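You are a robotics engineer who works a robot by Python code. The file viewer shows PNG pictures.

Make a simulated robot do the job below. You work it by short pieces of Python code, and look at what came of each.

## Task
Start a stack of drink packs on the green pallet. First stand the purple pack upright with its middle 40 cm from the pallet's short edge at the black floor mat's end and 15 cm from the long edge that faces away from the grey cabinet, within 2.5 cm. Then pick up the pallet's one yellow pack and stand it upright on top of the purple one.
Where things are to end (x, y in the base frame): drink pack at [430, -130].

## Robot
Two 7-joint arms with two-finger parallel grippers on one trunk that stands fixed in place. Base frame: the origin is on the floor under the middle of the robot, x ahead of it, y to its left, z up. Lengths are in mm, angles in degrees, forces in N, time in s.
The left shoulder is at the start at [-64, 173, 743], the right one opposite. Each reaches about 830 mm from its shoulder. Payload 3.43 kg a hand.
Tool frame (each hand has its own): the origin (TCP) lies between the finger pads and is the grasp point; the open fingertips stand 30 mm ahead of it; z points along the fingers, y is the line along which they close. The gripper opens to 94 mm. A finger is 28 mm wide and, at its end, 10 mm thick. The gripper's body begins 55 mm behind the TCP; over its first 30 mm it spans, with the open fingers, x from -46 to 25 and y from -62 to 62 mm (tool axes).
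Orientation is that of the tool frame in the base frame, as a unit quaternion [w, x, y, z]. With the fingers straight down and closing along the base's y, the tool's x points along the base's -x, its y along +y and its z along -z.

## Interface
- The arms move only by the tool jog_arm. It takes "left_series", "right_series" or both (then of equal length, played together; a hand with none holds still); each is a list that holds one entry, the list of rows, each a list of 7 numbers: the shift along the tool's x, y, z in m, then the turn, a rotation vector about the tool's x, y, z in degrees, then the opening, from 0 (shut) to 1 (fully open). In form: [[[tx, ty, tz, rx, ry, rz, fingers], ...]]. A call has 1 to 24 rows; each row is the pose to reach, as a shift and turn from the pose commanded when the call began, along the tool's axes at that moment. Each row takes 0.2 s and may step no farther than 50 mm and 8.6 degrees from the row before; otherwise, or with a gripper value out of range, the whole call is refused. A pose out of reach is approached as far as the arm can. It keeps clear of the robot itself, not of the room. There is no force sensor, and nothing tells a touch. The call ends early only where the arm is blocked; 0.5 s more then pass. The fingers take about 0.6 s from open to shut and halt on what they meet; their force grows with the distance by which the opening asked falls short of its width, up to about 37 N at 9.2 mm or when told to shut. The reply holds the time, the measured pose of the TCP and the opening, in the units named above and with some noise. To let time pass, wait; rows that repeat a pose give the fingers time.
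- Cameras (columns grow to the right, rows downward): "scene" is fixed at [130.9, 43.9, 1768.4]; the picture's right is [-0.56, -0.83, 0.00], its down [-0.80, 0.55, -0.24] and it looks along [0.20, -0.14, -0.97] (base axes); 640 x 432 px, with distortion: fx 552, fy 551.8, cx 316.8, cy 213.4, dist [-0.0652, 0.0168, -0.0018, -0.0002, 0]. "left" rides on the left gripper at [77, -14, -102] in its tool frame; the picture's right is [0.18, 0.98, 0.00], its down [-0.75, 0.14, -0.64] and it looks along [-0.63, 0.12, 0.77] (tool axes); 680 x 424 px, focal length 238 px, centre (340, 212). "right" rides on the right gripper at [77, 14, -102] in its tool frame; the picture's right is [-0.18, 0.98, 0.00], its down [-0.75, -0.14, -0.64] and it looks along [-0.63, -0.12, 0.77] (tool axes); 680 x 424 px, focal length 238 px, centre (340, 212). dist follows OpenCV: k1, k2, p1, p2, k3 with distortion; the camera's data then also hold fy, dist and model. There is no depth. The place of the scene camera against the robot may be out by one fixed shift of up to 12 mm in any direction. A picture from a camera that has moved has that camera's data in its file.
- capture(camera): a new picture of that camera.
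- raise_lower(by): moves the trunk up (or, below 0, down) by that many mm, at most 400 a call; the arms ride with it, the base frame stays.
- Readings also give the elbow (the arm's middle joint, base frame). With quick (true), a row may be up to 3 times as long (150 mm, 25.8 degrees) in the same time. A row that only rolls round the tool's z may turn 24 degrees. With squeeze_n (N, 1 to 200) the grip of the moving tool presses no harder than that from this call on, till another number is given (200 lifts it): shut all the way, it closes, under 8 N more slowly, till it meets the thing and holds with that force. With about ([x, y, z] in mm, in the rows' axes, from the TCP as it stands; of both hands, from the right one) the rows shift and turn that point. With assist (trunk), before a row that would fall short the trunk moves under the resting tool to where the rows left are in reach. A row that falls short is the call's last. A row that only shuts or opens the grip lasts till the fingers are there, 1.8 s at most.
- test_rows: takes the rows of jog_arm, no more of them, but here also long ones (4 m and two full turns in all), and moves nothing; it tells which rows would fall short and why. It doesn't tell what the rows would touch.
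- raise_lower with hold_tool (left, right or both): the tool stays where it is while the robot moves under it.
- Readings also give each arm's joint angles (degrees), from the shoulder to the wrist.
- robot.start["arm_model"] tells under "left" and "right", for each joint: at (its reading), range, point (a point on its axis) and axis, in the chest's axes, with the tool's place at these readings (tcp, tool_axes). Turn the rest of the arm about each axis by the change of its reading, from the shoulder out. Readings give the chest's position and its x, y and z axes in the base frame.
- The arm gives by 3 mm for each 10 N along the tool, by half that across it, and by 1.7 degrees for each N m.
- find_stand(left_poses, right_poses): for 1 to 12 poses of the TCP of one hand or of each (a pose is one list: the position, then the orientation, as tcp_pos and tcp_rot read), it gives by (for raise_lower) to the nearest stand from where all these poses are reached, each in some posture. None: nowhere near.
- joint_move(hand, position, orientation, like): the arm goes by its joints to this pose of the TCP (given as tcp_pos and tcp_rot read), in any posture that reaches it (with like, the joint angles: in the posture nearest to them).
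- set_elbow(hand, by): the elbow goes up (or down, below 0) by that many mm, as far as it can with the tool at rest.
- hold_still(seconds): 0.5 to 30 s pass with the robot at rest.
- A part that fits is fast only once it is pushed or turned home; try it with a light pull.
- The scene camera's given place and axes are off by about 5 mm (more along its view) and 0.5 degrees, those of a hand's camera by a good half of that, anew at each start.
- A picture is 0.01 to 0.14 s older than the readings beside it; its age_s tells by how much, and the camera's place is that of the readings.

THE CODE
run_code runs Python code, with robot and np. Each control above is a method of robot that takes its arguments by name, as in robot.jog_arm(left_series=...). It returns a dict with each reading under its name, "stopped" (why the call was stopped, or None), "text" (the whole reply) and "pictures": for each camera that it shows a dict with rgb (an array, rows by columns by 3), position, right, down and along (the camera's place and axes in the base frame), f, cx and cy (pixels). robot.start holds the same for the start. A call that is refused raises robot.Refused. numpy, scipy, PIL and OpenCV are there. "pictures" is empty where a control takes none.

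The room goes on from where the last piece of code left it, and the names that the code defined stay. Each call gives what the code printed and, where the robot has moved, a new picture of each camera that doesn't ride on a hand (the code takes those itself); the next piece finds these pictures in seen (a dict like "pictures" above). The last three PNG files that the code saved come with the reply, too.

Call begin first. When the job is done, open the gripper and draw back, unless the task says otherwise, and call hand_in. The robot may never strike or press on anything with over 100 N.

Request:
begin()

```text
The code runs in /workdir/runs/start0.
t: 0.0
left_tcp_pos: [250.6, 372.5, 503.3]
left_tcp_rot: [0.001, 0.0, 1.0, 0.0]
left_gripper_width: 94.0
left_joint angles: [14.1, 17.3, -17.0, 119.7, -13.0, 21.9, -20.7]
left_elbow: [120.2, 314.3, 975.0]
right_tcp_pos: [414.1, -315.7, 595.1]
right_tcp_rot: [0.001, -0.001, 1.0, 0.0]
right_gripper_width: 94.1
right_joint angles: [6.2, 24.2, -4.3, 86.4, -18.7, 53.1, -3.2]
right_elbow: [156.9, -285.7, 951.9]
trunk travel left (down, up): [-25.0, 310.0]
chest position: [-93.0, -1.6, 750.5]
chest axes: [[0.9701, 0.0, -0.2427], [0.0, 1.0, 0.0], [0.2427, 0.0, 0.9701]]
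at 0 s; pictures: scene
```

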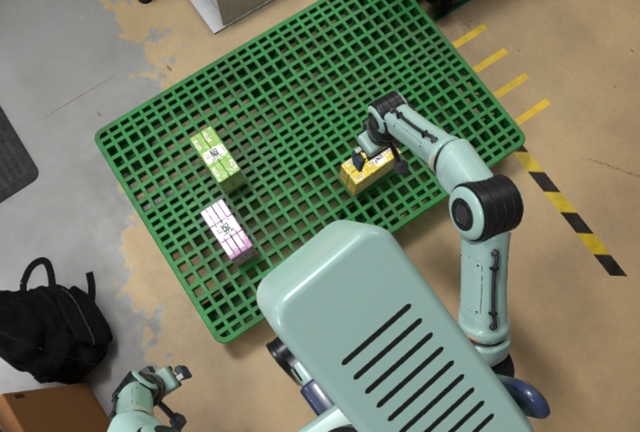

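```python
import pprint
s=robot.start
for k,v in s.items():
    if k not in('pictures','text'): print(k, v)
print({k:{a:b for a,b in v.items() if a!='rgb'} for k,v in s['pictures'].items()})
from PIL import Image
def save(p,name,sc=2):
    im=Image.fromarray(np.asarray(p['rgb']).astype('uint8')); im=im.resize((im.width*sc,im.height*sc),Image.LANCZOS); im.save(name)
save(s['pictures']['scene'],'scene.png',3)
for c in ['left','right']:
    r=robot.capture(camera=c); print(r['text']); p=r['pictures'][c]; print({a:b for a,b in p.items() if a!='rgb'}); save(p,c+'.png')
```

```text
stopped None
t 0.0
left_tcp_pos [250.6, 372.5, 503.3]
left_tcp_rot [0.001, 0.0, 1.0, 0.0]
left_gripper_width 94.0
left_joint angles [14.1, 17.3, -17.0, 119.7, -13.0, 21.9, -20.7]
left_elbow [120.2, 314.3, 975.0]
right_tcp_pos [414.1, -315.7, 595.1]
right_tcp_rot [0.001, -0.001, 1.0, 0.0]
right_gripper_width 94.1
right_joint angles [6.2, 24.2, -4.3, 86.4, -18.7, 53.1, -3.2]
right_elbow [156.9, -285.7, 951.9]
trunk travel left (down, up) [-25.0, 310.0]
chest position [-93.0, -1.6, 750.5]
chest axes [[0.9701, 0.0, -0.2427], [0.0, 1.0, 0.0], [0.2427, 0.0, 0.9701]]
arm_model {'left': {'at': [14.09, 17.33, -17.01, 119.71, -13.04, 21.93, -20.71], 'range': [[-129.0, 129.0], [-84.0, 118.0], [-147.0, 147.0], [2.0, 147.0], [-164.0, 164.0], [-115.0, 115.0], [-172.0, 172.0]], 'point': [[30.0, 119.2, -148.5], [30.0, 173.4, 0.0], [57.9, 211.7, 84.3], [152.0, 314.3, 265.5], [229.0, 345.8, 207.0], [343.1, 372.5, 42.0], [360.1, 372.5, -25.9]], 'axis': [[0.0, 0.3429, 0.9394], [-0.2435, 0.9111, -0.3326], [-0.2888, -0.3955, -0.8719], [-0.5037, 0.8372, -0.2129], [-0.564, -0.1321, 0.8151], [-0.3431, 0.9354, -0.0858], [-0.2428, 0.0, 0.9701]], 'slides': [False, False, False, False, False, False, False], 'tcp': [392.9, 372.5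, -156.9], 'tool_axes': [[-0.9701, -0.0001, -0.2428], [-0.0001, 1.0, 0.0], [0.2428, 0.0, -0.9701]]}, 'right': {'at': [6.22, 24.17, -4.29, 86.36, -18.73, 53.12, -3.21], 'range': [[-129.0, 129.0], [-84.0, 118.0], [-147.0, 147.0], [2.0, 147.0], [-164.0, 164.0], [-115.0, 115.0], [-172.0, 172.0]], 'point': [[30.0, -119.2, -148.5], [30.0, -173.4, 0.0], [69.4, -207.7, 81.4], [193.0, -288.5, 255.7], [293.1, -305.3, 249.5], [479.3, -314.4, 170.9], [496.3, -314.4, 103.0]], 'axis': [[0.0, 0.3429, -0.9394], [0.1083, 0.9338, 0.3409], [0.407, -0.3545, 0.8419], [0.1758, 0.9348, 0.3087], [0.9204, -0.0449, -0.3884], [0.0544, 0.9984, 0.0135], [0.2428, -0.0001, -0.9701]], 'slides': [False, False, False, False, False, False, False], 'tcp': [529.1, -314.4, -27.9], 'tool_axes': [[-0.9701, 0.0, -0.2428], [0.0001, 1.0, -0.0001], [0.2428, -0.0001, -0.9701]]}}
{'scene': {'position': array([ 130.9,   43.9, 1768.4]), 'right': array([-0.5625, -0.8268,  0.    ]), 'down': array([-0.8023,  0.5457, -0.2419]), 'along': array([ 0.2   , -0.1361, -0.9703]), 'f': 552.0, 'cx': 316.8, 'cy': 213.4, 'fy': 551.8, 'dist': array([-0.0652,  0.0168, -0.0018, -0.0002,  0.    ]), 'model': 'radial', 'age_s': 0.08}, 'right': {'position': array([ 335.4, -299.1,  696.9]), 'right': array([0.1841, 0.9829, 0.001 ]), 'down': array([ 0.7532, -0.1417,  0.6423]), 'along': array([ 0.6315, -0.1175, -0.7664]), 'f': 238.4, 'cx': 340.0, 'cy': 212.0, 'age_s': 0.024}, 'left': {'position': array([172.8, 357.1, 605.1]), 'right': array([-0.184 ,  0.9829,  0.0011]), 'down': array([0.7531, 0.1402, 0.6428]), 'along': array([ 0.6317,  0.1191, -0.766 ]), 'f': 238.4, 'cx': 340.0, 'cy': 212.0, 'age_s': 0.024}}
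taken
{'position': array([172.8, 357.1, 605.1]), 'right': array([-0.184 ,  0.9829,  0.0011]), 'down': array([0.7531, 0.1402, 0.6428]), 'along': array([ 0.6317,  0.1191, -0.766 ]), 'f': 238.4, 'cx': 340.0, 'cy': 212.0, 'age_s': 0.024}
taken
{'position': array([ 335.4, -299.1,  696.9]), 'right': array([0.1841, 0.9829, 0.001 ]), 'down': array([ 0.7532, -0.1417,  0.6423]), 'along': array([ 0.6315, -0.1175, -0.7664]), 'f': 238.4, 'cx': 340.0, 'cy': 212.0, 'age_s': 0.024}
at 0 s; pictures: scene.png, left.png, right.png
```

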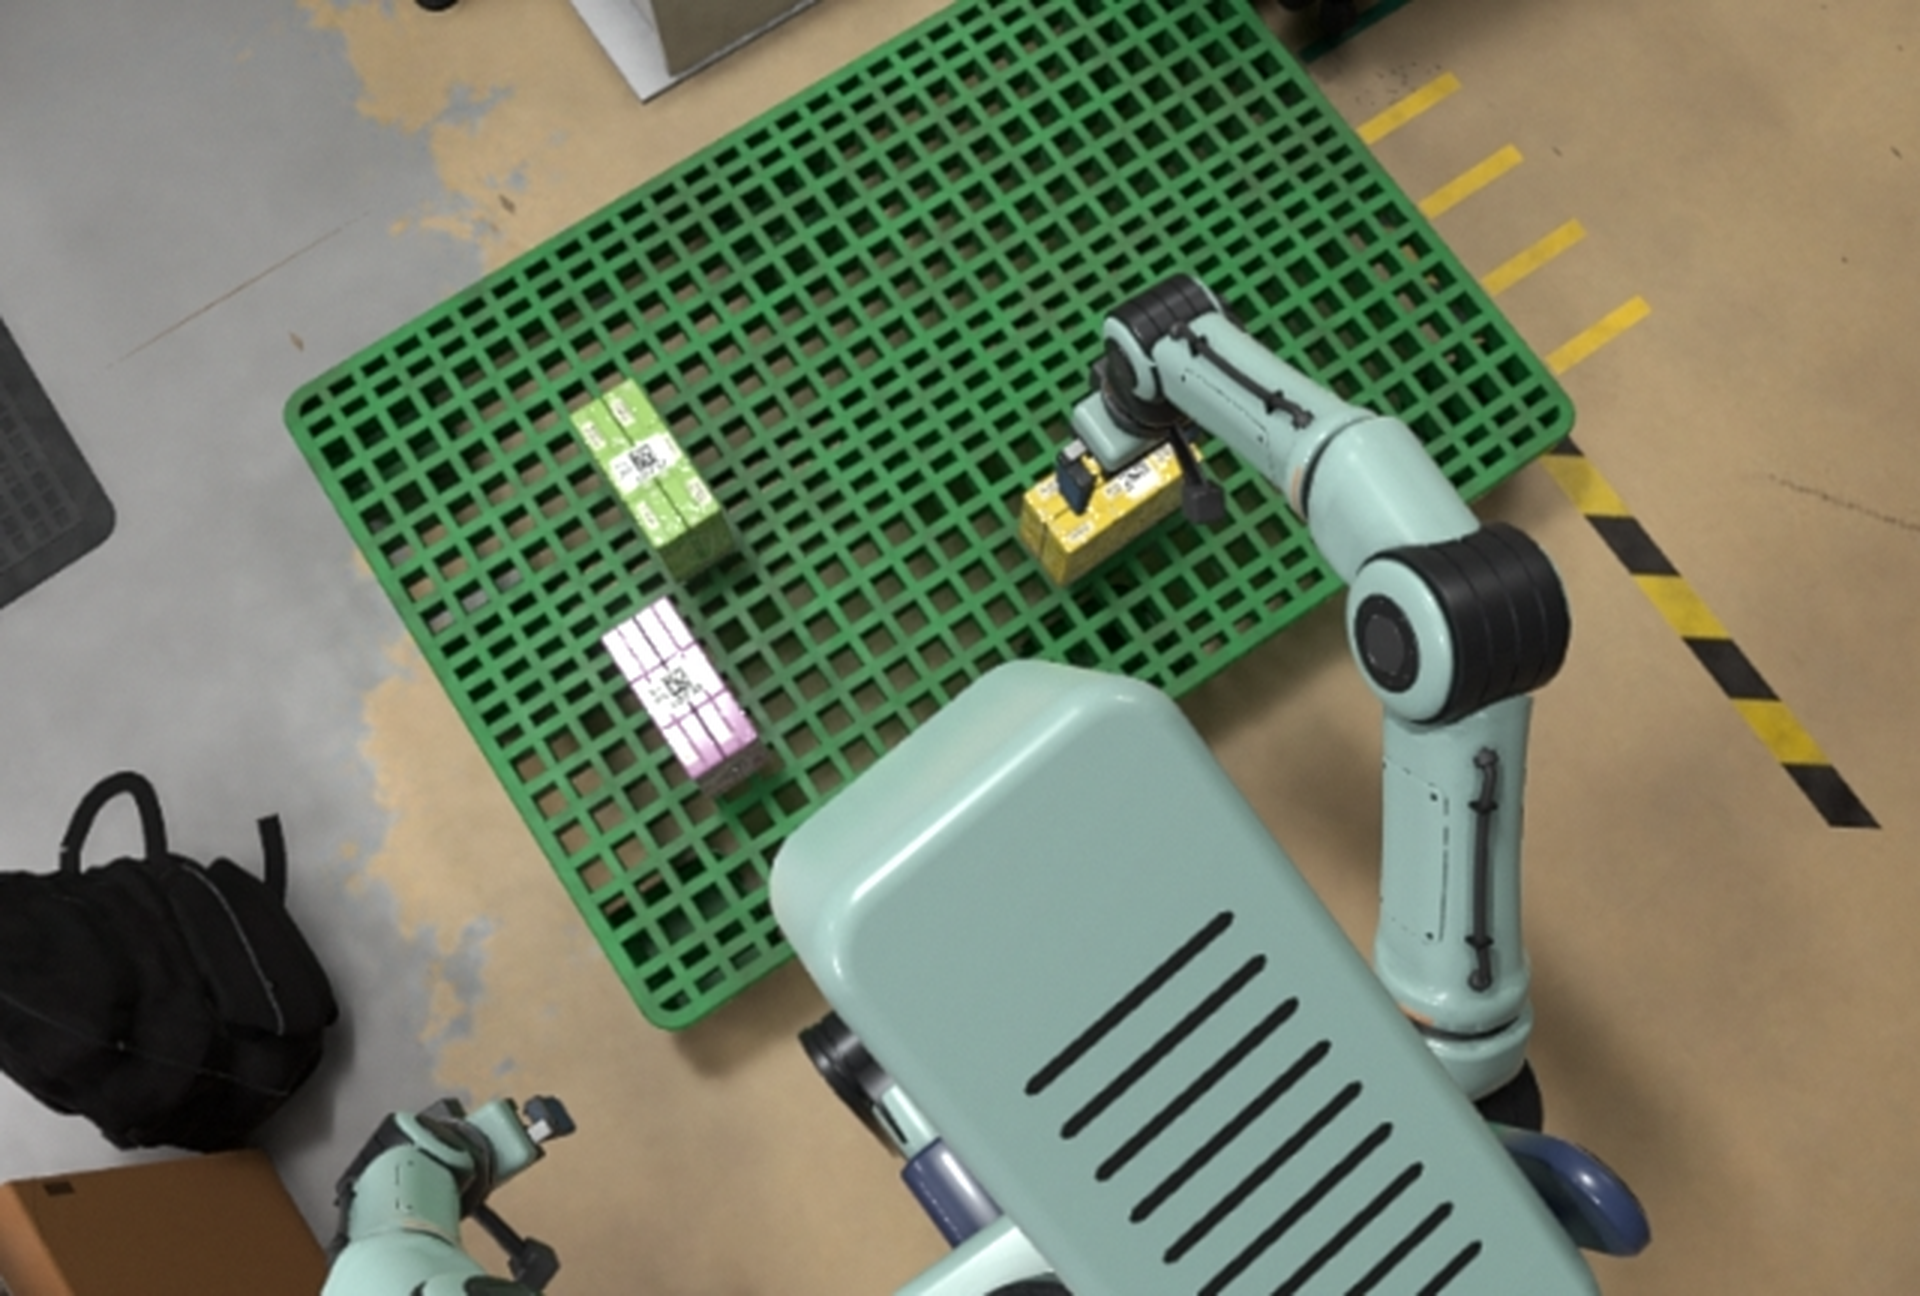

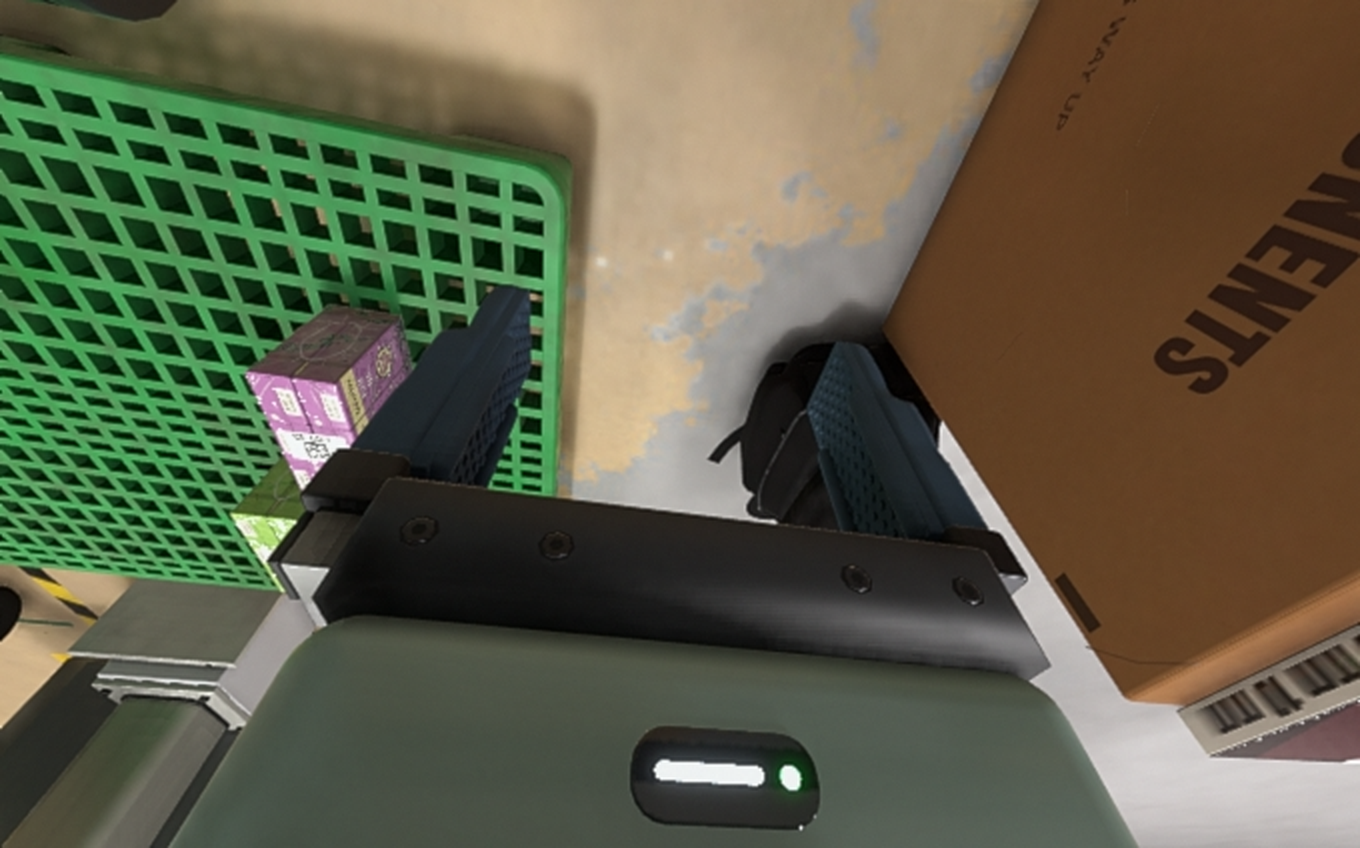

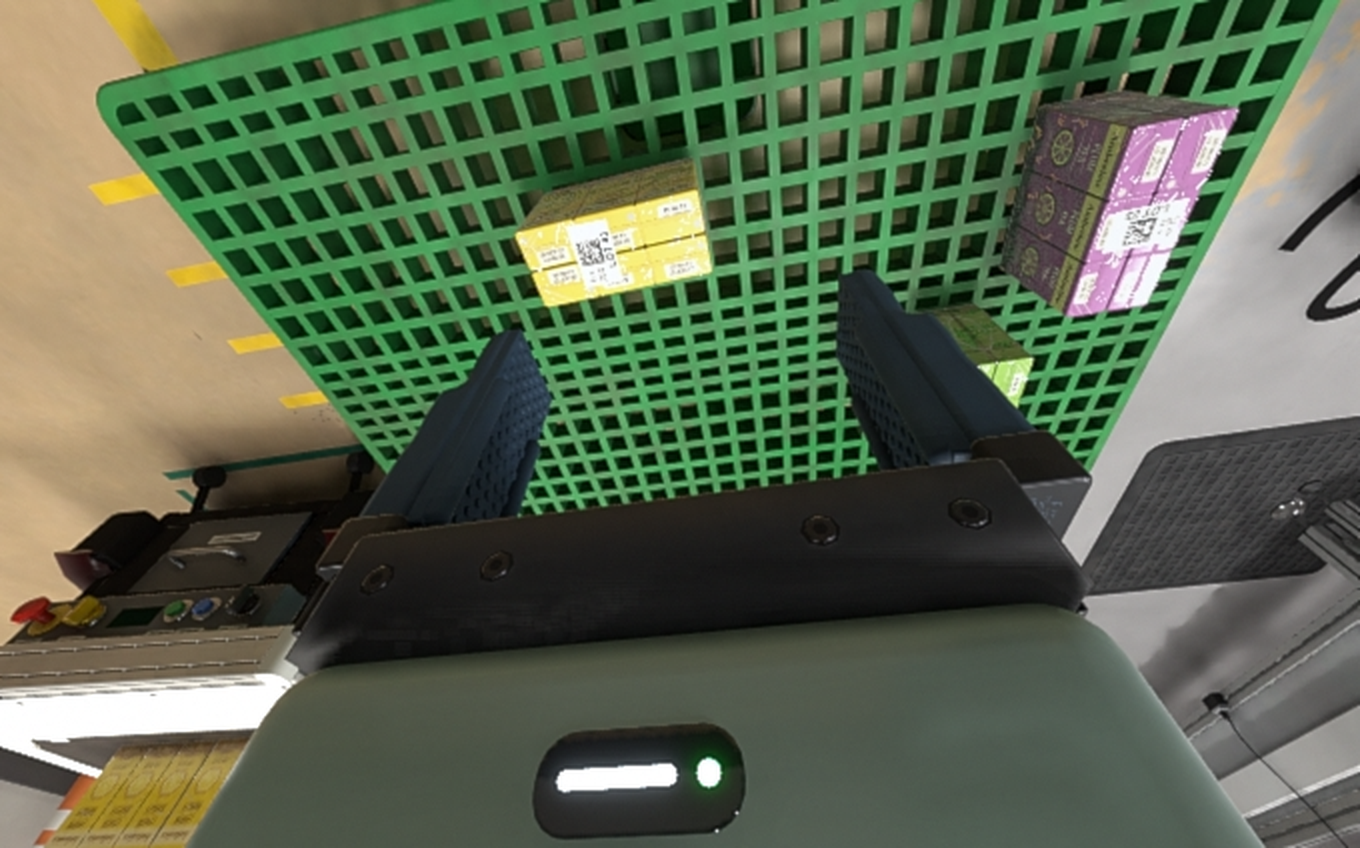

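```python
import cv2
from scipy.spatial.transform import Rotation as Rot
S0=s['pictures']['scene']; R0=s['pictures']['right']; L0=s['pictures']['left']
def ray(p,u,v):
    if 'dist' in p and p['dist'] is not None:
        K=np.array([[p['f'],0,p['cx']],[0,p.get('fy',p['f']),p['cy']],[0,0,1]])
        x,y=cv2.undistortPoints(np.array([[[u,v]]],float),K,np.array(p['dist'],float))[0,0]
    else: x,y=(u-p['cx'])/p['f'],(v-p['cy'])/p['f']
    d=np.array(p['along'])+x*np.array(p['right'])+y*np.array(p['down'])
    return np.array(p['position'],float),d/np.linalg.norm(d)
def onz(p,u,v,z):
    o,d=ray(p,u,v); return o+d*(z-o[2])/d[2]
def tri(*obs):
    A=np.zeros((3,3));b=np.zeros(3);rs=[]
    for p,u,v in obs:
        o,d=ray(p,u,v);M=np.eye(3)-np.outer(d,d);A+=M;b+=M@o;rs.append((M,o))
    X=np.linalg.solve(A,b); return X.round(1),[round(float(np.linalg.norm(M@(X-o))),1) for M,o in rs]
def proj(p,X):
    X=np.atleast_2d(X)-np.array(p['position']); c=np.c_[X@p['right'],X@p['down'],X@p['along']]
    if 'dist' in p and p['dist'] is not None:
        K=np.array([[p['f'],0,p['cx']],[0,p.get('fy',p['f']),p['cy']],[0,0,1]])
        return cv2.projectPoints(c,np.zeros(3),np.zeros(3),K,np.array(p['dist'],float))[0][:,0]
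    return c[:,:2]/c[:,2:]*p['f']+[p['cx'],p['cy']]
def crop(p,box,name,sc=6,pts=None):
    im=Image.fromarray(np.asarray(p['rgb']).astype('uint8')).crop(box); im=im.resize((im.width*sc,im.height*sc),Image.BICUBIC)
    from PIL import ImageDraw
    d=ImageDraw.Draw(im)
    if pts is not None:
        for u,v in pts:
            x=(u+0.5-box[0])*sc;y=(v+0.5-box[1])*sc; d.ellipse([x-3,y-3,x+3,y+3],outline='red')
    im.save(name)
f3=lambda u,v:(S0,u/3-.5,v/3-.5)
r2=lambda u,v:(R0,u/2-.5,v/2-.5)
l2=lambda u,v:(L0,u/2-.5,v/2-.5)
print('purple near-left',tri(f3(697,778),r2(1238,109),l2(333,386)))
print('purple near-right',tri(f3(757,738),r2(1133,126),l2(246,374)))
print('purple far-right',tri(f3(665,596),r2(1066,316)))
print('yellow near-left',tri(f3(1067,552),r2(697,189)))
print('yellow far-left',tri(f3(1024,494),r2(711,272)))
print('yellow near-right',tri(f3(1203,453),r2(516,235)))
print('pallet near right',tri(f3(1575,415),r2(98,95)))
print('pallet near left',tri(f3(665,1025),l2(558,170)))
for z in (130,150):
  print(z)
  for u,v in [(283,415),(665,1030),(1577,415),(1250,5),(960,0),(480,278),(500,790),(1250,650)]:
    print((u,v),onz(*f3(u,v),z).round())
crop(S0,(170,110,290,280),'a.png');crop(R0,(480,30,640,200),'b.png');crop(R0,(240,60,380,170),'c.png',8)
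```

```text
purple near-left (array([462.9, 103.2, 268.2]), [4.5, 3.3, 2.6])
purple near-right (array([463. ,  34.7, 265.8]), [3.1, 4.3, 1.7])
purple far-right (array([625.1,  33.4, 268.1]), [3.7, 3.7])
yellow near-left (array([ 446.4, -305.6,  265. ]), [5.4, 5.4])
yellow far-left (array([ 521.6, -305.9,  254.7]), [4.1, 4.1])
yellow near-right (array([ 494. , -532. ,   98.5]), [2.7, 2.7])
pallet near right (array([ 290.7, -862.1,  144.4]), [9.1, 9.1])
pallet near left (array([306.6, 262.3,  90.8]), [6.1, 6.1])
130
(283, 415) [1076.  264.  130.]
(665, 1030) [304. 262. 130.]
(1577, 415) [ 299. -877.  130.]
(1250, 5) [ 896. -888.  130.]
(960, 0) [1086. -617.  130.]
(480, 278) [1094.    9.  130.]
(500, 790) [597. 275. 130.]
(1250, 650) [ 290. -432.  130.]
150
(283, 415) [1065.  262.  150.]
(665, 1030) [302. 260. 150.]
(1577, 415) [ 297. -866.  150.]
(1250, 5) [ 886. -876.  150.]
(960, 0) [1074. -609.  150.]
(480, 278) [1082.   10.  150.]
(500, 790) [591. 272. 150.]
(1250, 650) [ 288. -427.  150.]
at 0 s; pictures: a.png, b.png, c.png
```

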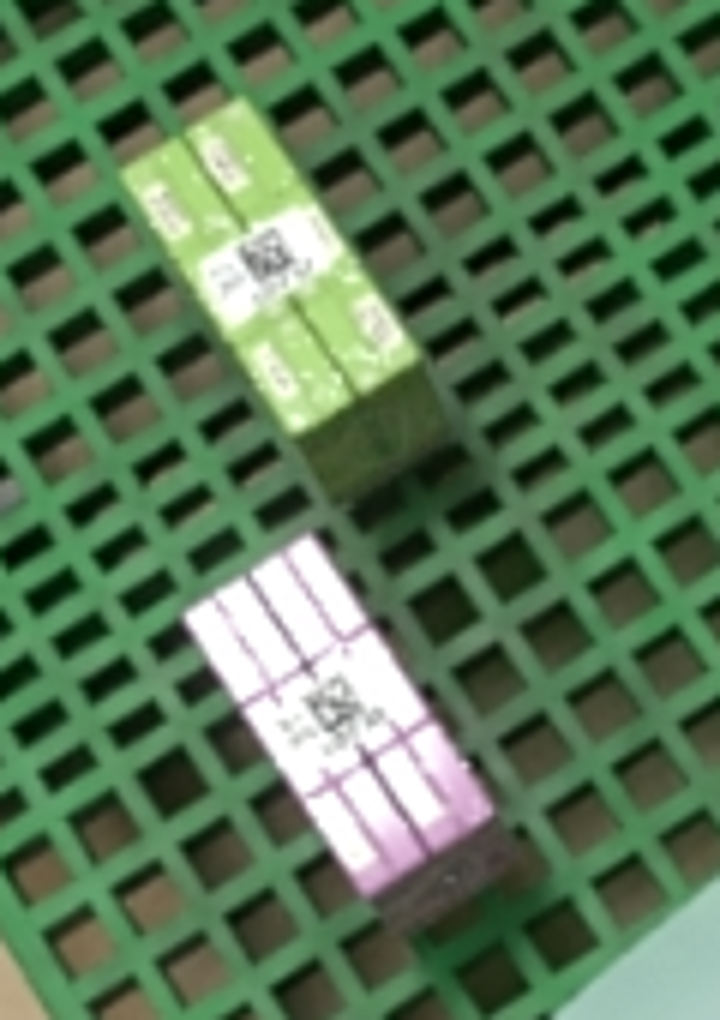

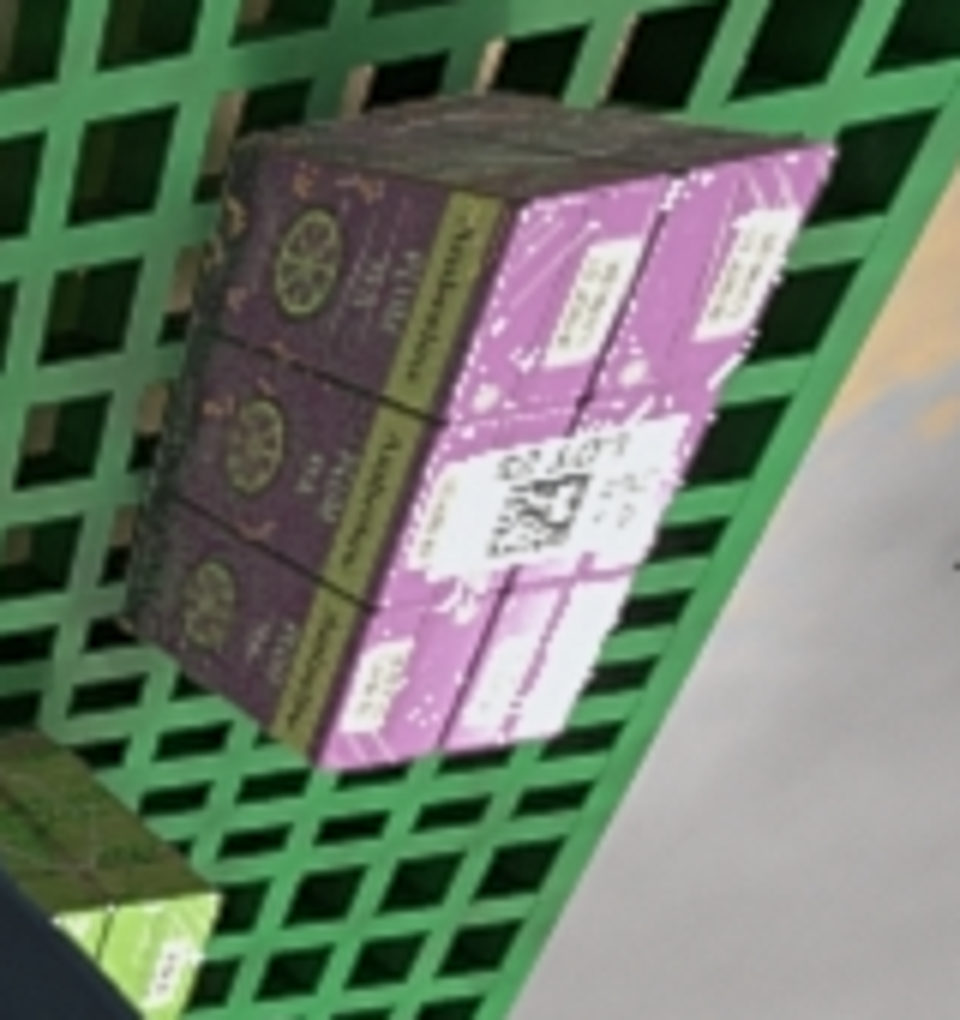

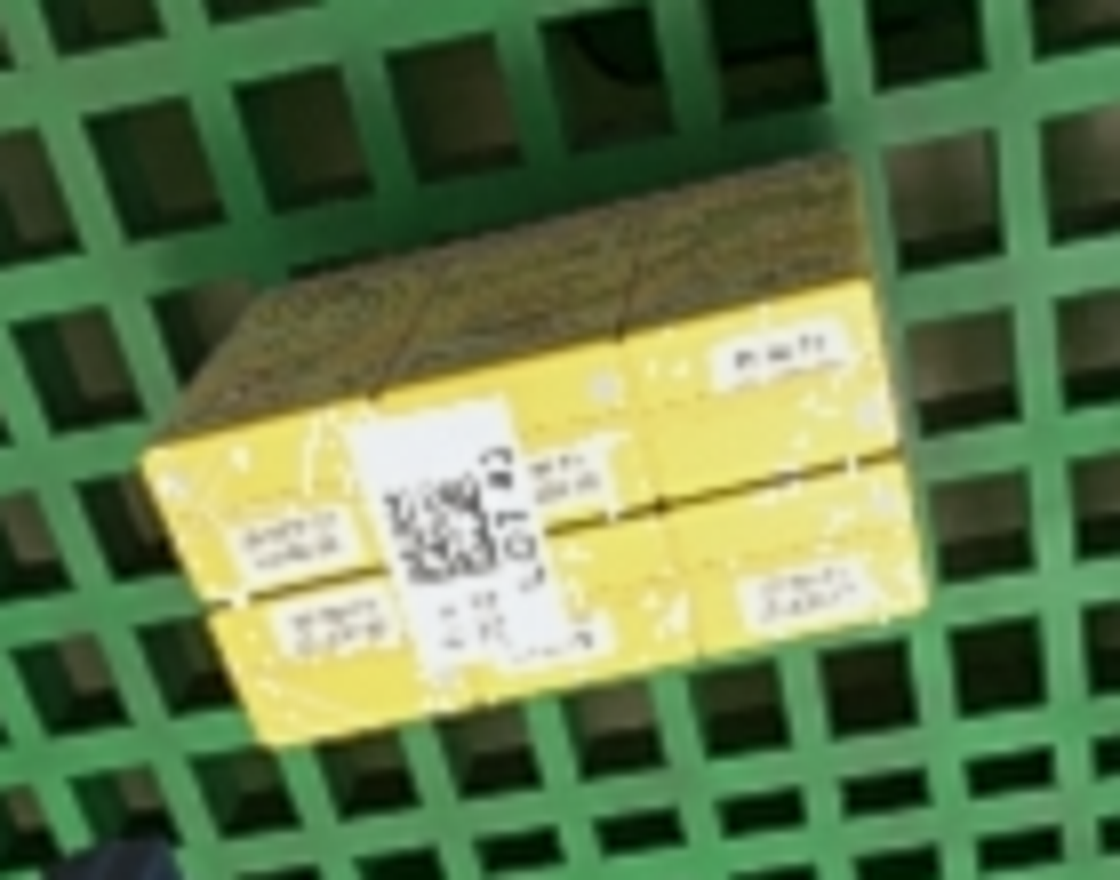

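```python
def q_of(R):
    x,y,z,w=Rot.from_matrix(R).as_quat(); return [float(w),float(x),float(y),float(z)]
def R_of(q): return Rot.from_quat([q[1],q[2],q[3],q[0]]).as_matrix()
Rdown=np.diag([-1.,1,-1])
def ori(yaw=0,tilt=0,lean=0):
    # yaw about base z; tilt about tool y (positive: fingers point forward at yaw 0); lean about tool x
    return Rot.from_euler('z',yaw,degrees=True).as_matrix()@Rot.from_euler('y',-tilt,degrees=True).as_matrix()@Rdown@Rot.from_euler('x',lean,degrees=True).as_matrix()
print(ori(0,30)[:,2])
def fs(hand,poses):
    try:
        r=robot.find_stand(**{hand+'_poses':[list(map(float,p))+q_of(R) for p,R in poses]})
        return r['text']
    except Exception as e: return 'ERR '+str(e)
for h in('left','right'):
  for t in (0,15,30,45):
    print(h,'purple',t,fs(h,[([545,69,245],ori(0,t))]))
    print(h,'place',t,fs(h,[([430,-130,245],ori(0,t))]))
for yaw in(90,-90):
  for t in (-30,-15,0,15,30):
    print('yellow',yaw,t,fs('right',[([483,-387,245],ori(yaw,t))]))
```

```text
[ 0.5        0.        -0.8660254]
left purple 0 by: None
left place 0 by: None
left purple 15 by: None
left place 15 by: None
left purple 30 by: None
left place 30 by: 0.0
left purple 45 by: 0.0
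left place 45 by: 0.0
right purple 0 by: None
right place 0 by: 0.0
right purple 15 by: None
right place 15 by: 0.0
right purple 30 by: None
right place 30 by: 0.0
right purple 45 by: None
right place 45 by: 0.0
yellow 90 -30 by: None
yellow 90 -15 by: None
yellow 90 0 by: None
yellow 90 15 by: None
yellow 90 30 by: None
yellow -90 -30 by: None
yellow -90 -15 by: None
yellow -90 0 by: None
yellow -90 15 by: None
yellow -90 30 by: None
at 0 s; pictures: scene
```

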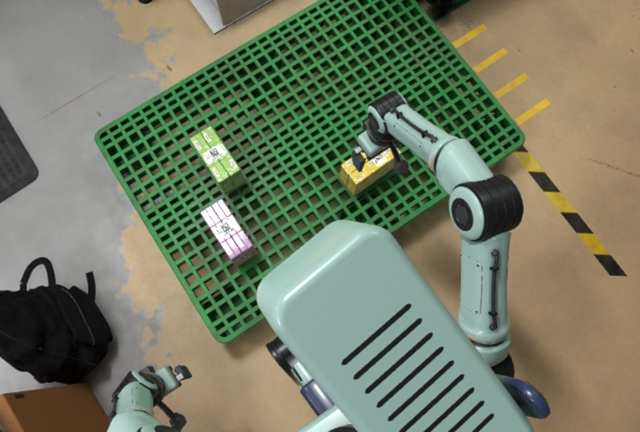

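```python
r=robot.raise_lower(by=-25); print(r['text'])
print(robot.test_rows(right_series=[[[-0.069,-0.071,0.35,0,0,90,1]]])['text'])
print(robot.test_rows(right_series=[[[-0.069,-0.071,0.35,0,0,-90,1]]])['text'])
```

```text
t: 1.0
left_tcp_pos: [250.4, 371.3, 479.1]
left_tcp_rot: [0.001, 0.0, 1.0, 0.0]
left_gripper_width: 94.0
left_joint angles: [15.7, 18.3, -15.7, 120.2, -13.9, 20.5, -20.1]
left_elbow: [125.6, 315.4, 951.4]
right_tcp_pos: [413.9, -314.2, 570.4]
right_tcp_rot: [0.001, -0.001, 1.0, 0.0]
right_gripper_width: 94.1
right_joint angles: [4.7, 24.5, -6.9, 87.5, -17.5, 51.5, -4.1]
right_elbow: [159.7, -285.4, 935.3]
trunk travel left (down, up): [0.0, 335.0]
chest position: [-89.0, -0.3, 733.7]
chest axes: [[0.9702, 0.0, -0.2425], [0.0, 1.0, 0.0], [0.2425, 0.0, 0.9702]]
right hand would fall short: row 1 (row 1: the arm is stretched; short by 49.0 mm and 12.0 degrees; no clear posture reaches the last pose from here; with assist the robot looks for a place from which the rows are in reach)
right hand would fall short: row 1 (row 1: the arm is stretched; short by 49.0 mm and 12.0 degrees; no clear posture reaches the last pose from here; with assist the robot looks for a place from which the rows are in reach)
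at 1 s; pictures: scene
```

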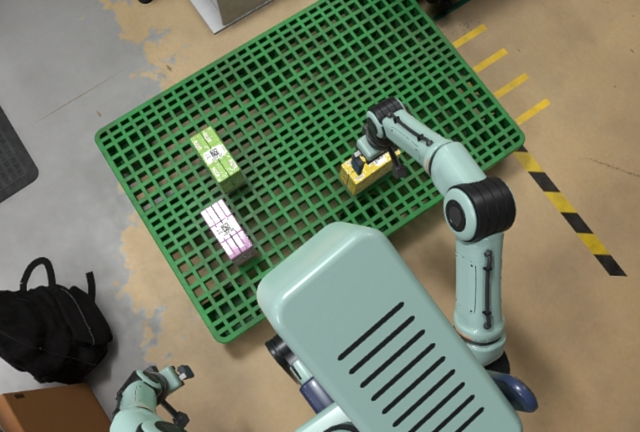

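```python
state=r
def upd(r):
    global state
    state=r; return r
def pose(h): return np.array(state[h+'_tcp_pos'],float),R_of(state[h+'_tcp_rot'])
def row(h,p,R,g,frm=None):
    p0,R0_=frm if frm else pose(h)
    return [float(a) for a in list(R0_.T@(np.array(p,float)-p0)/1000)+list(Rot.from_matrix(R0_.T@R).as_rotvec(degrees=True))+[g]]
def tst(h,poses):
    try: return robot.test_rows(**{h+'_series':[[row(h,p,R,1) for p,R in poses]]})['text']
    except Exception as e: return 'ERR '+str(e)
for y in (-387,-360,-340):
  for t in (0,15,25,35):
    print('yellow',y,t,tst('right',[([483,y,255],ori(-90,t))])[:160])
for x in (545,520,500):
  for t in (15,30,45,55):
    print('purple L',x,t,tst('left',[([x,69,250],ori(0,t))])[:160])
    print('purple R',x,t,tst('right',[([x,69,250],ori(0,t))])[:160])
```

```text
yellow -387 0 right hand would fall short: row 1 (row 1: the arm is stretched; short by 25.0 mm and 7.0 degrees; no clear posture reaches the last pose from here; it does wit
yellow -387 15 right hand would fall short: row 1 (row 1: the arm is stretched; short by 4.0 mm and 1.0 degrees; no clear posture reaches the last pose from here; it does with
yellow -387 25 every row is in reach
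yellow -387 35 right hand would fall short: row 1 (row 1: the arm is stretched; short by 4.0 mm and 1.0 degrees; no clear posture reaches the last pose from here; it does with
yellow -360 0 right hand would fall short: row 1 (row 1: the arm is stretched; short by 11.0 mm and 3.0 degrees; no clear posture reaches the last pose from here; it does wit
yellow -360 15 every row is in reach
yellow -360 25 every row is in reach
yellow -360 35 every row is in reach
yellow -340 0 every row is in reach
yellow -340 15 every row is in reach
yellow -340 25 every row is in reach
yellow -340 35 every row is in reach
purple L 545 15 left hand would fall short: row 1 (row 1: the arm is stretched; short by 3.0 mm and 0.0 degrees; no clear posture reaches the last pose from here; it does with 
purple R 545 15 right hand would fall short: row 1 (row 1: the arm is stretched; short by 61.0 mm and 1.0 degrees; no clear posture reaches the last pose from here; with assist
purple L 545 30 every row is in reach
purple R 545 30 right hand would fall short: row 1 (row 1: the arm is stretched; short by 11.0 mm and 1.0 degrees; no clear posture reaches the last pose from here; with assist
purple L 545 45 every row is in reach
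purple R 545 45 every row is in reach
purple L 545 55 every row is in reach
purple R 545 55 every row is in reach
purple L 520 15 every row is in reach
purple R 520 15 right hand would fall short: row 1 (row 1: the arm is stretched; short by 27.0 mm and 1.0 degrees; no clear posture reaches the last pose from here; with assist
purple L 520 30 every row is in reach
purple R 520 30 every row is in reach
purple L 520 45 every row is in reach
purple R 520 45 every row is in reach
purple L 520 55 every row is in reach
purple R 520 55 every row is in reach
purple L 500 15 every row is in reach
purple R 500 15 every row is in reach
purple L 500 30 every row is in reach
purple R 500 30 every row is in reach
purple L 500 45 every row is in reach
purple R 500 45 every row is in reach
purple L 500 55 every row is in reach
purple R 500 55 every row is in reach
at 1 s; pictures: scene
```

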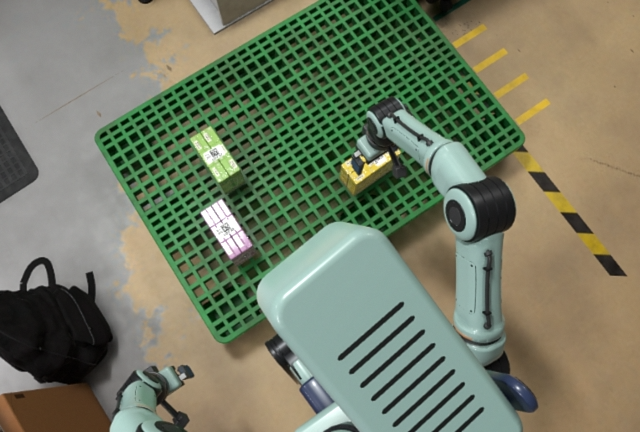

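```python
from scipy.spatial.transform import Slerp
grip={'left':1.0,'right':1.0}
def move(h,p,R=None,g=None,step=35,rstep=6,check=True,**kw):
    p=np.array(p,float); p0,R0_=pose(h)
    if R is None: R=R0_
    if g is not None: grip[h]=g
    ang=np.degrees(Rot.from_matrix(R0_.T@R).magnitude()); d=np.linalg.norm(p-p0)
    n=int(np.ceil(max(d/step,ang/rstep,1)*1.25))+1
    # trapezoid profile
    w=np.ones(n); k=max(1,n//5)
    for i in range(k):
        w[i]=w[-1-i]=(i+1)/(k+1)
    ss=np.cumsum(w)/w.sum()
    sl=Slerp([0,1],Rot.from_matrix([R0_,R]))
    poses=[(p0+(p-p0)*t,sl(min(t,1)).as_matrix()) for t in ss]
    if check:
        t=tst(h,poses[::max(1,int(np.ceil(n/20)))]+[poses[-1]])
        if 'every row' not in t: print('NOT MOVED:',t); return None
    for i in range(0,n,24):
        r=upd(robot.jog_arm(**{h+'_series':[[row(h,a,b,grip[h]) for a,b in poses[i:i+24]]]},**kw))
        if r['stopped']: print('STOPPED',r['stopped']); break
    pp,RR=pose(h)
    print(h,'at',pp,'err',(pp-p).round(1),'ang',Rot.from_matrix(RR@R.T).as_rotvec(degrees=True).round(1),'w',r[h+'_gripper_width'],'elbow',r[h+'_elbow'],'j',r[h+'_joint angles'])
    return r
pics={}
def cap(c,name,sc=2):
    p=robot.capture(camera=c)['pictures'][c]; pics[name]=p; save(p,name+'.png',sc); return p
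move('right',[420,-200,450],ori(0,10)); cap('right','r1')
move('right',[470,-310,400],ori(-90,25)); cap('right','r2')
```

```text
right at [ 417.7 -200.7  450.8] err [-2.3 -0.7  0.8] ang [-0.1  0.1 -0.2] w 94.1 elbow [212.4, -227.4, 895.0] j [-9.8, 37.4, -15.4, 100.6, -26.9, 20.0, 18.9]
right at [ 471.6 -309.9  398.7] err [ 1.6  0.1 -1.3] ang [ 0.  -0.1  0.3] w 94.1 elbow [258.1, -138.9, 776.7] j [-20.0, 67.2, -51.8, 68.5, 2.9, 38.6, 89.6]
at 7 s; pictures: scene, r1.png, r2.png
```

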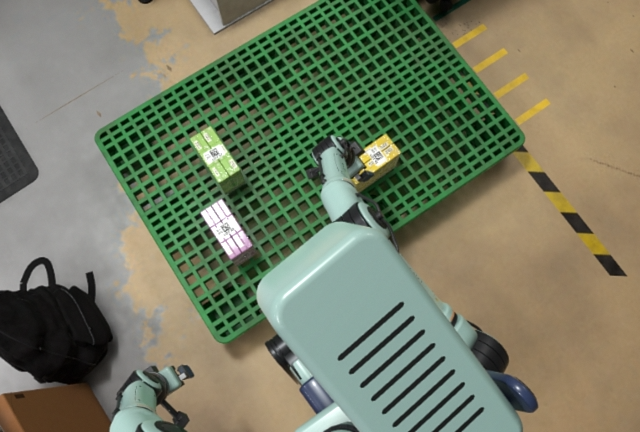

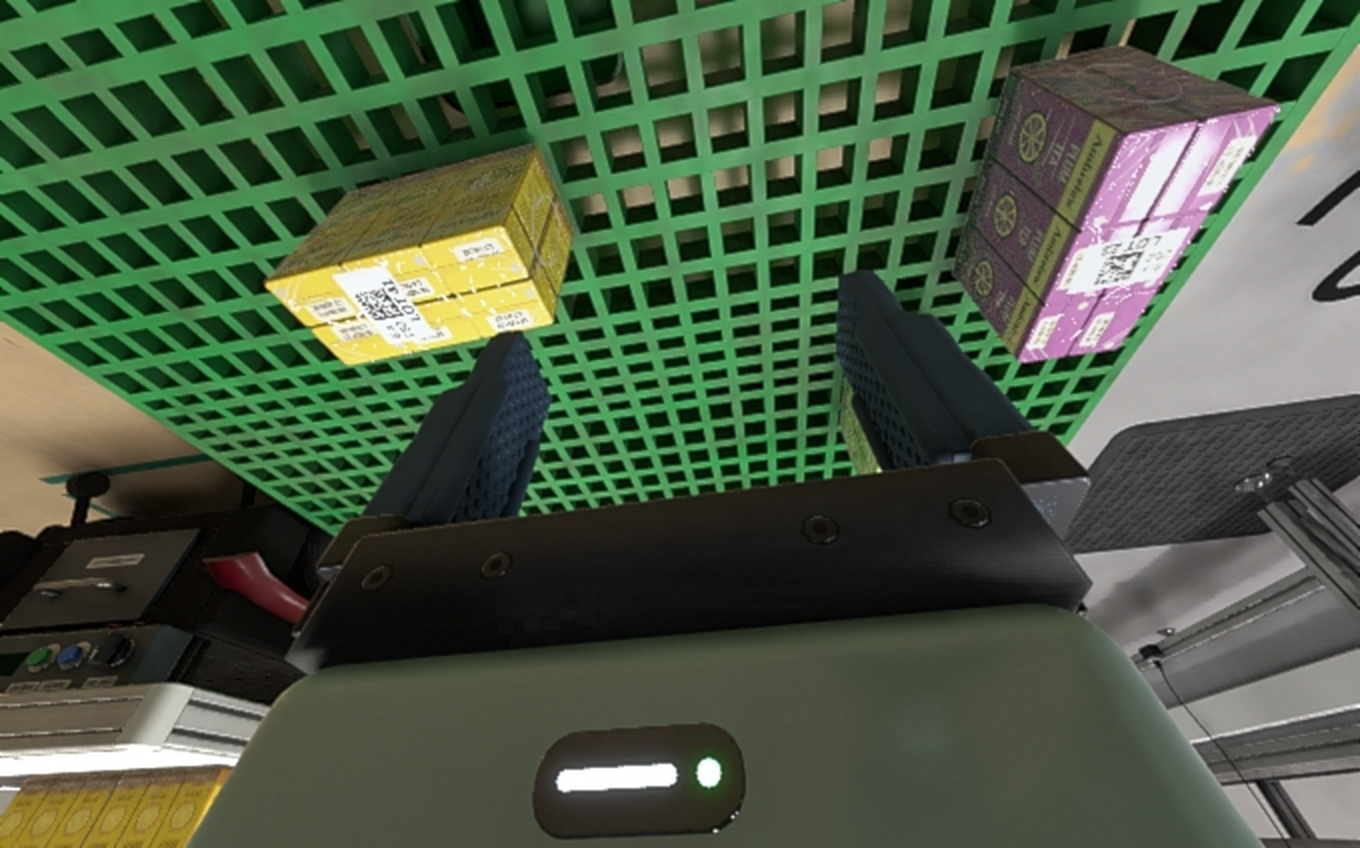

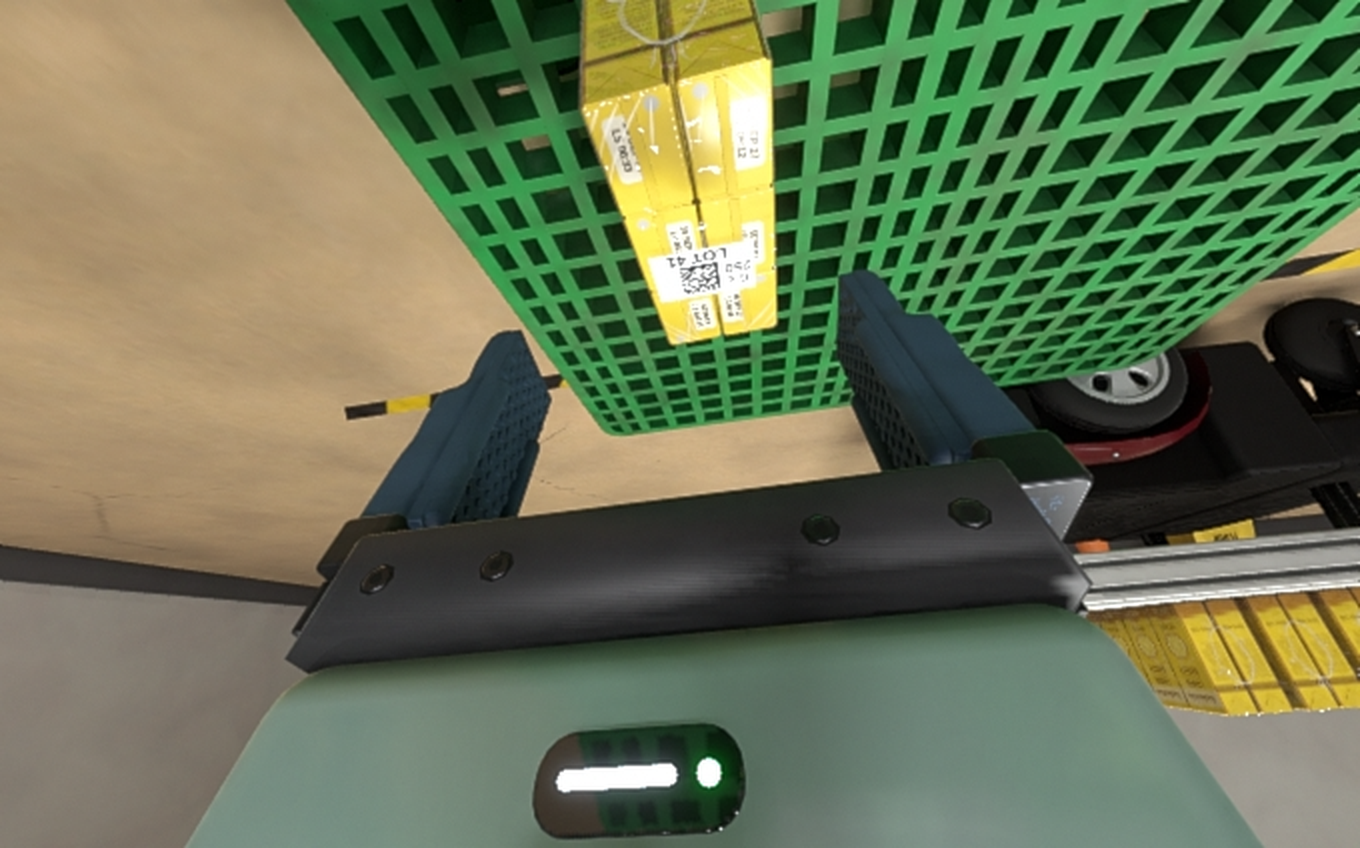

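```python
from scipy.optimize import least_squares
pics['r0']=R0;pics['l0']=L0
def P(n,u,v): return (pics[n],u/2-.5,v/2-.5)
def corner(x,sx,sy,top):
    cx,cy,zt,yaw,L,W,H=x; a=np.radians(yaw)
    return np.array([cx+sx*L/2*np.cos(a)-sy*W/2*np.sin(a),cy+sx*L/2*np.sin(a)+sy*W/2*np.cos(a),zt-(0 if top else H)])
def fit(obs,x0):
    def f(x): return np.concatenate([proj(p,corner(x,*c))[0]-[u,v] for c,(p,u,v) in obs])
    r=least_squares(f,x0); print('fit cx,cy,ztop,yaw,L,W,H',r.x.round(1),'res',np.abs(r.fun).reshape(-1,2).max(1).round(1)); return r.x
# yellow: yaw 90 => sx=+1 is +y (left); sy=+1 is -x (near)
yobs=[((1,1,1),P('r0',697,189)),((1,-1,1),P('r0',711,272)),((-1,1,1),P('r0',516,234)),((-1,-1,1),P('r0',547,307)),((1,1,0),P('r0',694,158)),
((1,1,1),P('r1',502,225)),((1,-1,1),P('r1',553,322)),((-1,1,1),P('r1',264,283)),((-1,-1,1),P('r1',346,365)),((1,1,0),P('r1',536,143)),((1,-1,0),P('r1',574,232)),
((1,1,1),P('r2',582,106)),((1,-1,1),P('r2',771,57)),((-1,1,1),P('r2',672,345)),((-1,-1,1),P('r2',776,326))]
Y=fit(yobs,[483,-387,265,90,162,70,120])
pobs=[((-1,1,1),P('r0',1238,109)),((-1,-1,1),P('r0',1133,127)),((1,-1,1),P('r0',1066,317)),((1,1,1),P('r0',1147,305)),((1,-1,0),P('r0',1001,267)),
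((-1,1,1),P('r1',1281,105)),((-1,-1,1),P('r1',1124,134)),((1,-1,1),P('r1',1018,361)),((1,1,1),P('r1',1119,349)),((-1,-1,0),P('r1',1009,68)),((-1,1,0),P('r1',1122,44)),((1,-1,0),P('r1',953,273))]
U=fit(pobs,[545,69,265,0,162,70,120])
move('right',[400,-340,500],ori(0,10))
move('left',[330,200,480],ori(0,10)); cap('left','l1')
move('left',[465,70,390],ori(0,28)); cap('left','l2')
```

```text
fit cx,cy,ztop,yaw,L,W,H [ 481.5 -386.8  264.9   91.7  164.6   72.6  127.4] res [1.3 0.9 1.  0.7 0.5 0.2 0.3 0.3 0.8 0.8 0.  0.6 0.9 0.5 0.4]
fit cx,cy,ztop,yaw,L,W,H [5.401e+02 6.890e+01 2.704e+02 1.000e-01 1.618e+02 7.160e+01 1.254e+02] res [0.9 1.1 0.4 0.2 0.2 0.7 0.6 0.6 1.  0.2 0.3 0.3]
right at [ 400.9 -339.6  499.9] err [ 0.9  0.4 -0.1] ang [-0.1  0.1 -0.1] w 94.1 elbow [164.2, -307.0, 921.5] j [12.7, 26.2, -5.5, 98.9, -18.1, 26.9, -7.1]
left at [328.9 201.  479.4] err [-1.1  1.  -0.6] ang [-0.1  0.   0.2] w 94.0 elbow [172.0, 208.3, 954.2] j [-26.6, 28.0, -33.8, 123.3, -20.7, 8.0, 15.2]
left at [464.   67.7 389.2] err [-1.  -2.3 -0.8] ang [ 0.1 -0.  -0.2] w 94.0 elbow [225.4, 63.8, 833.9] j [-36.9, 62.2, -38.2, 96.1, -7.3, -6.9, 26.9]
at 16 s; pictures: scene, l1.png, l2.png
```

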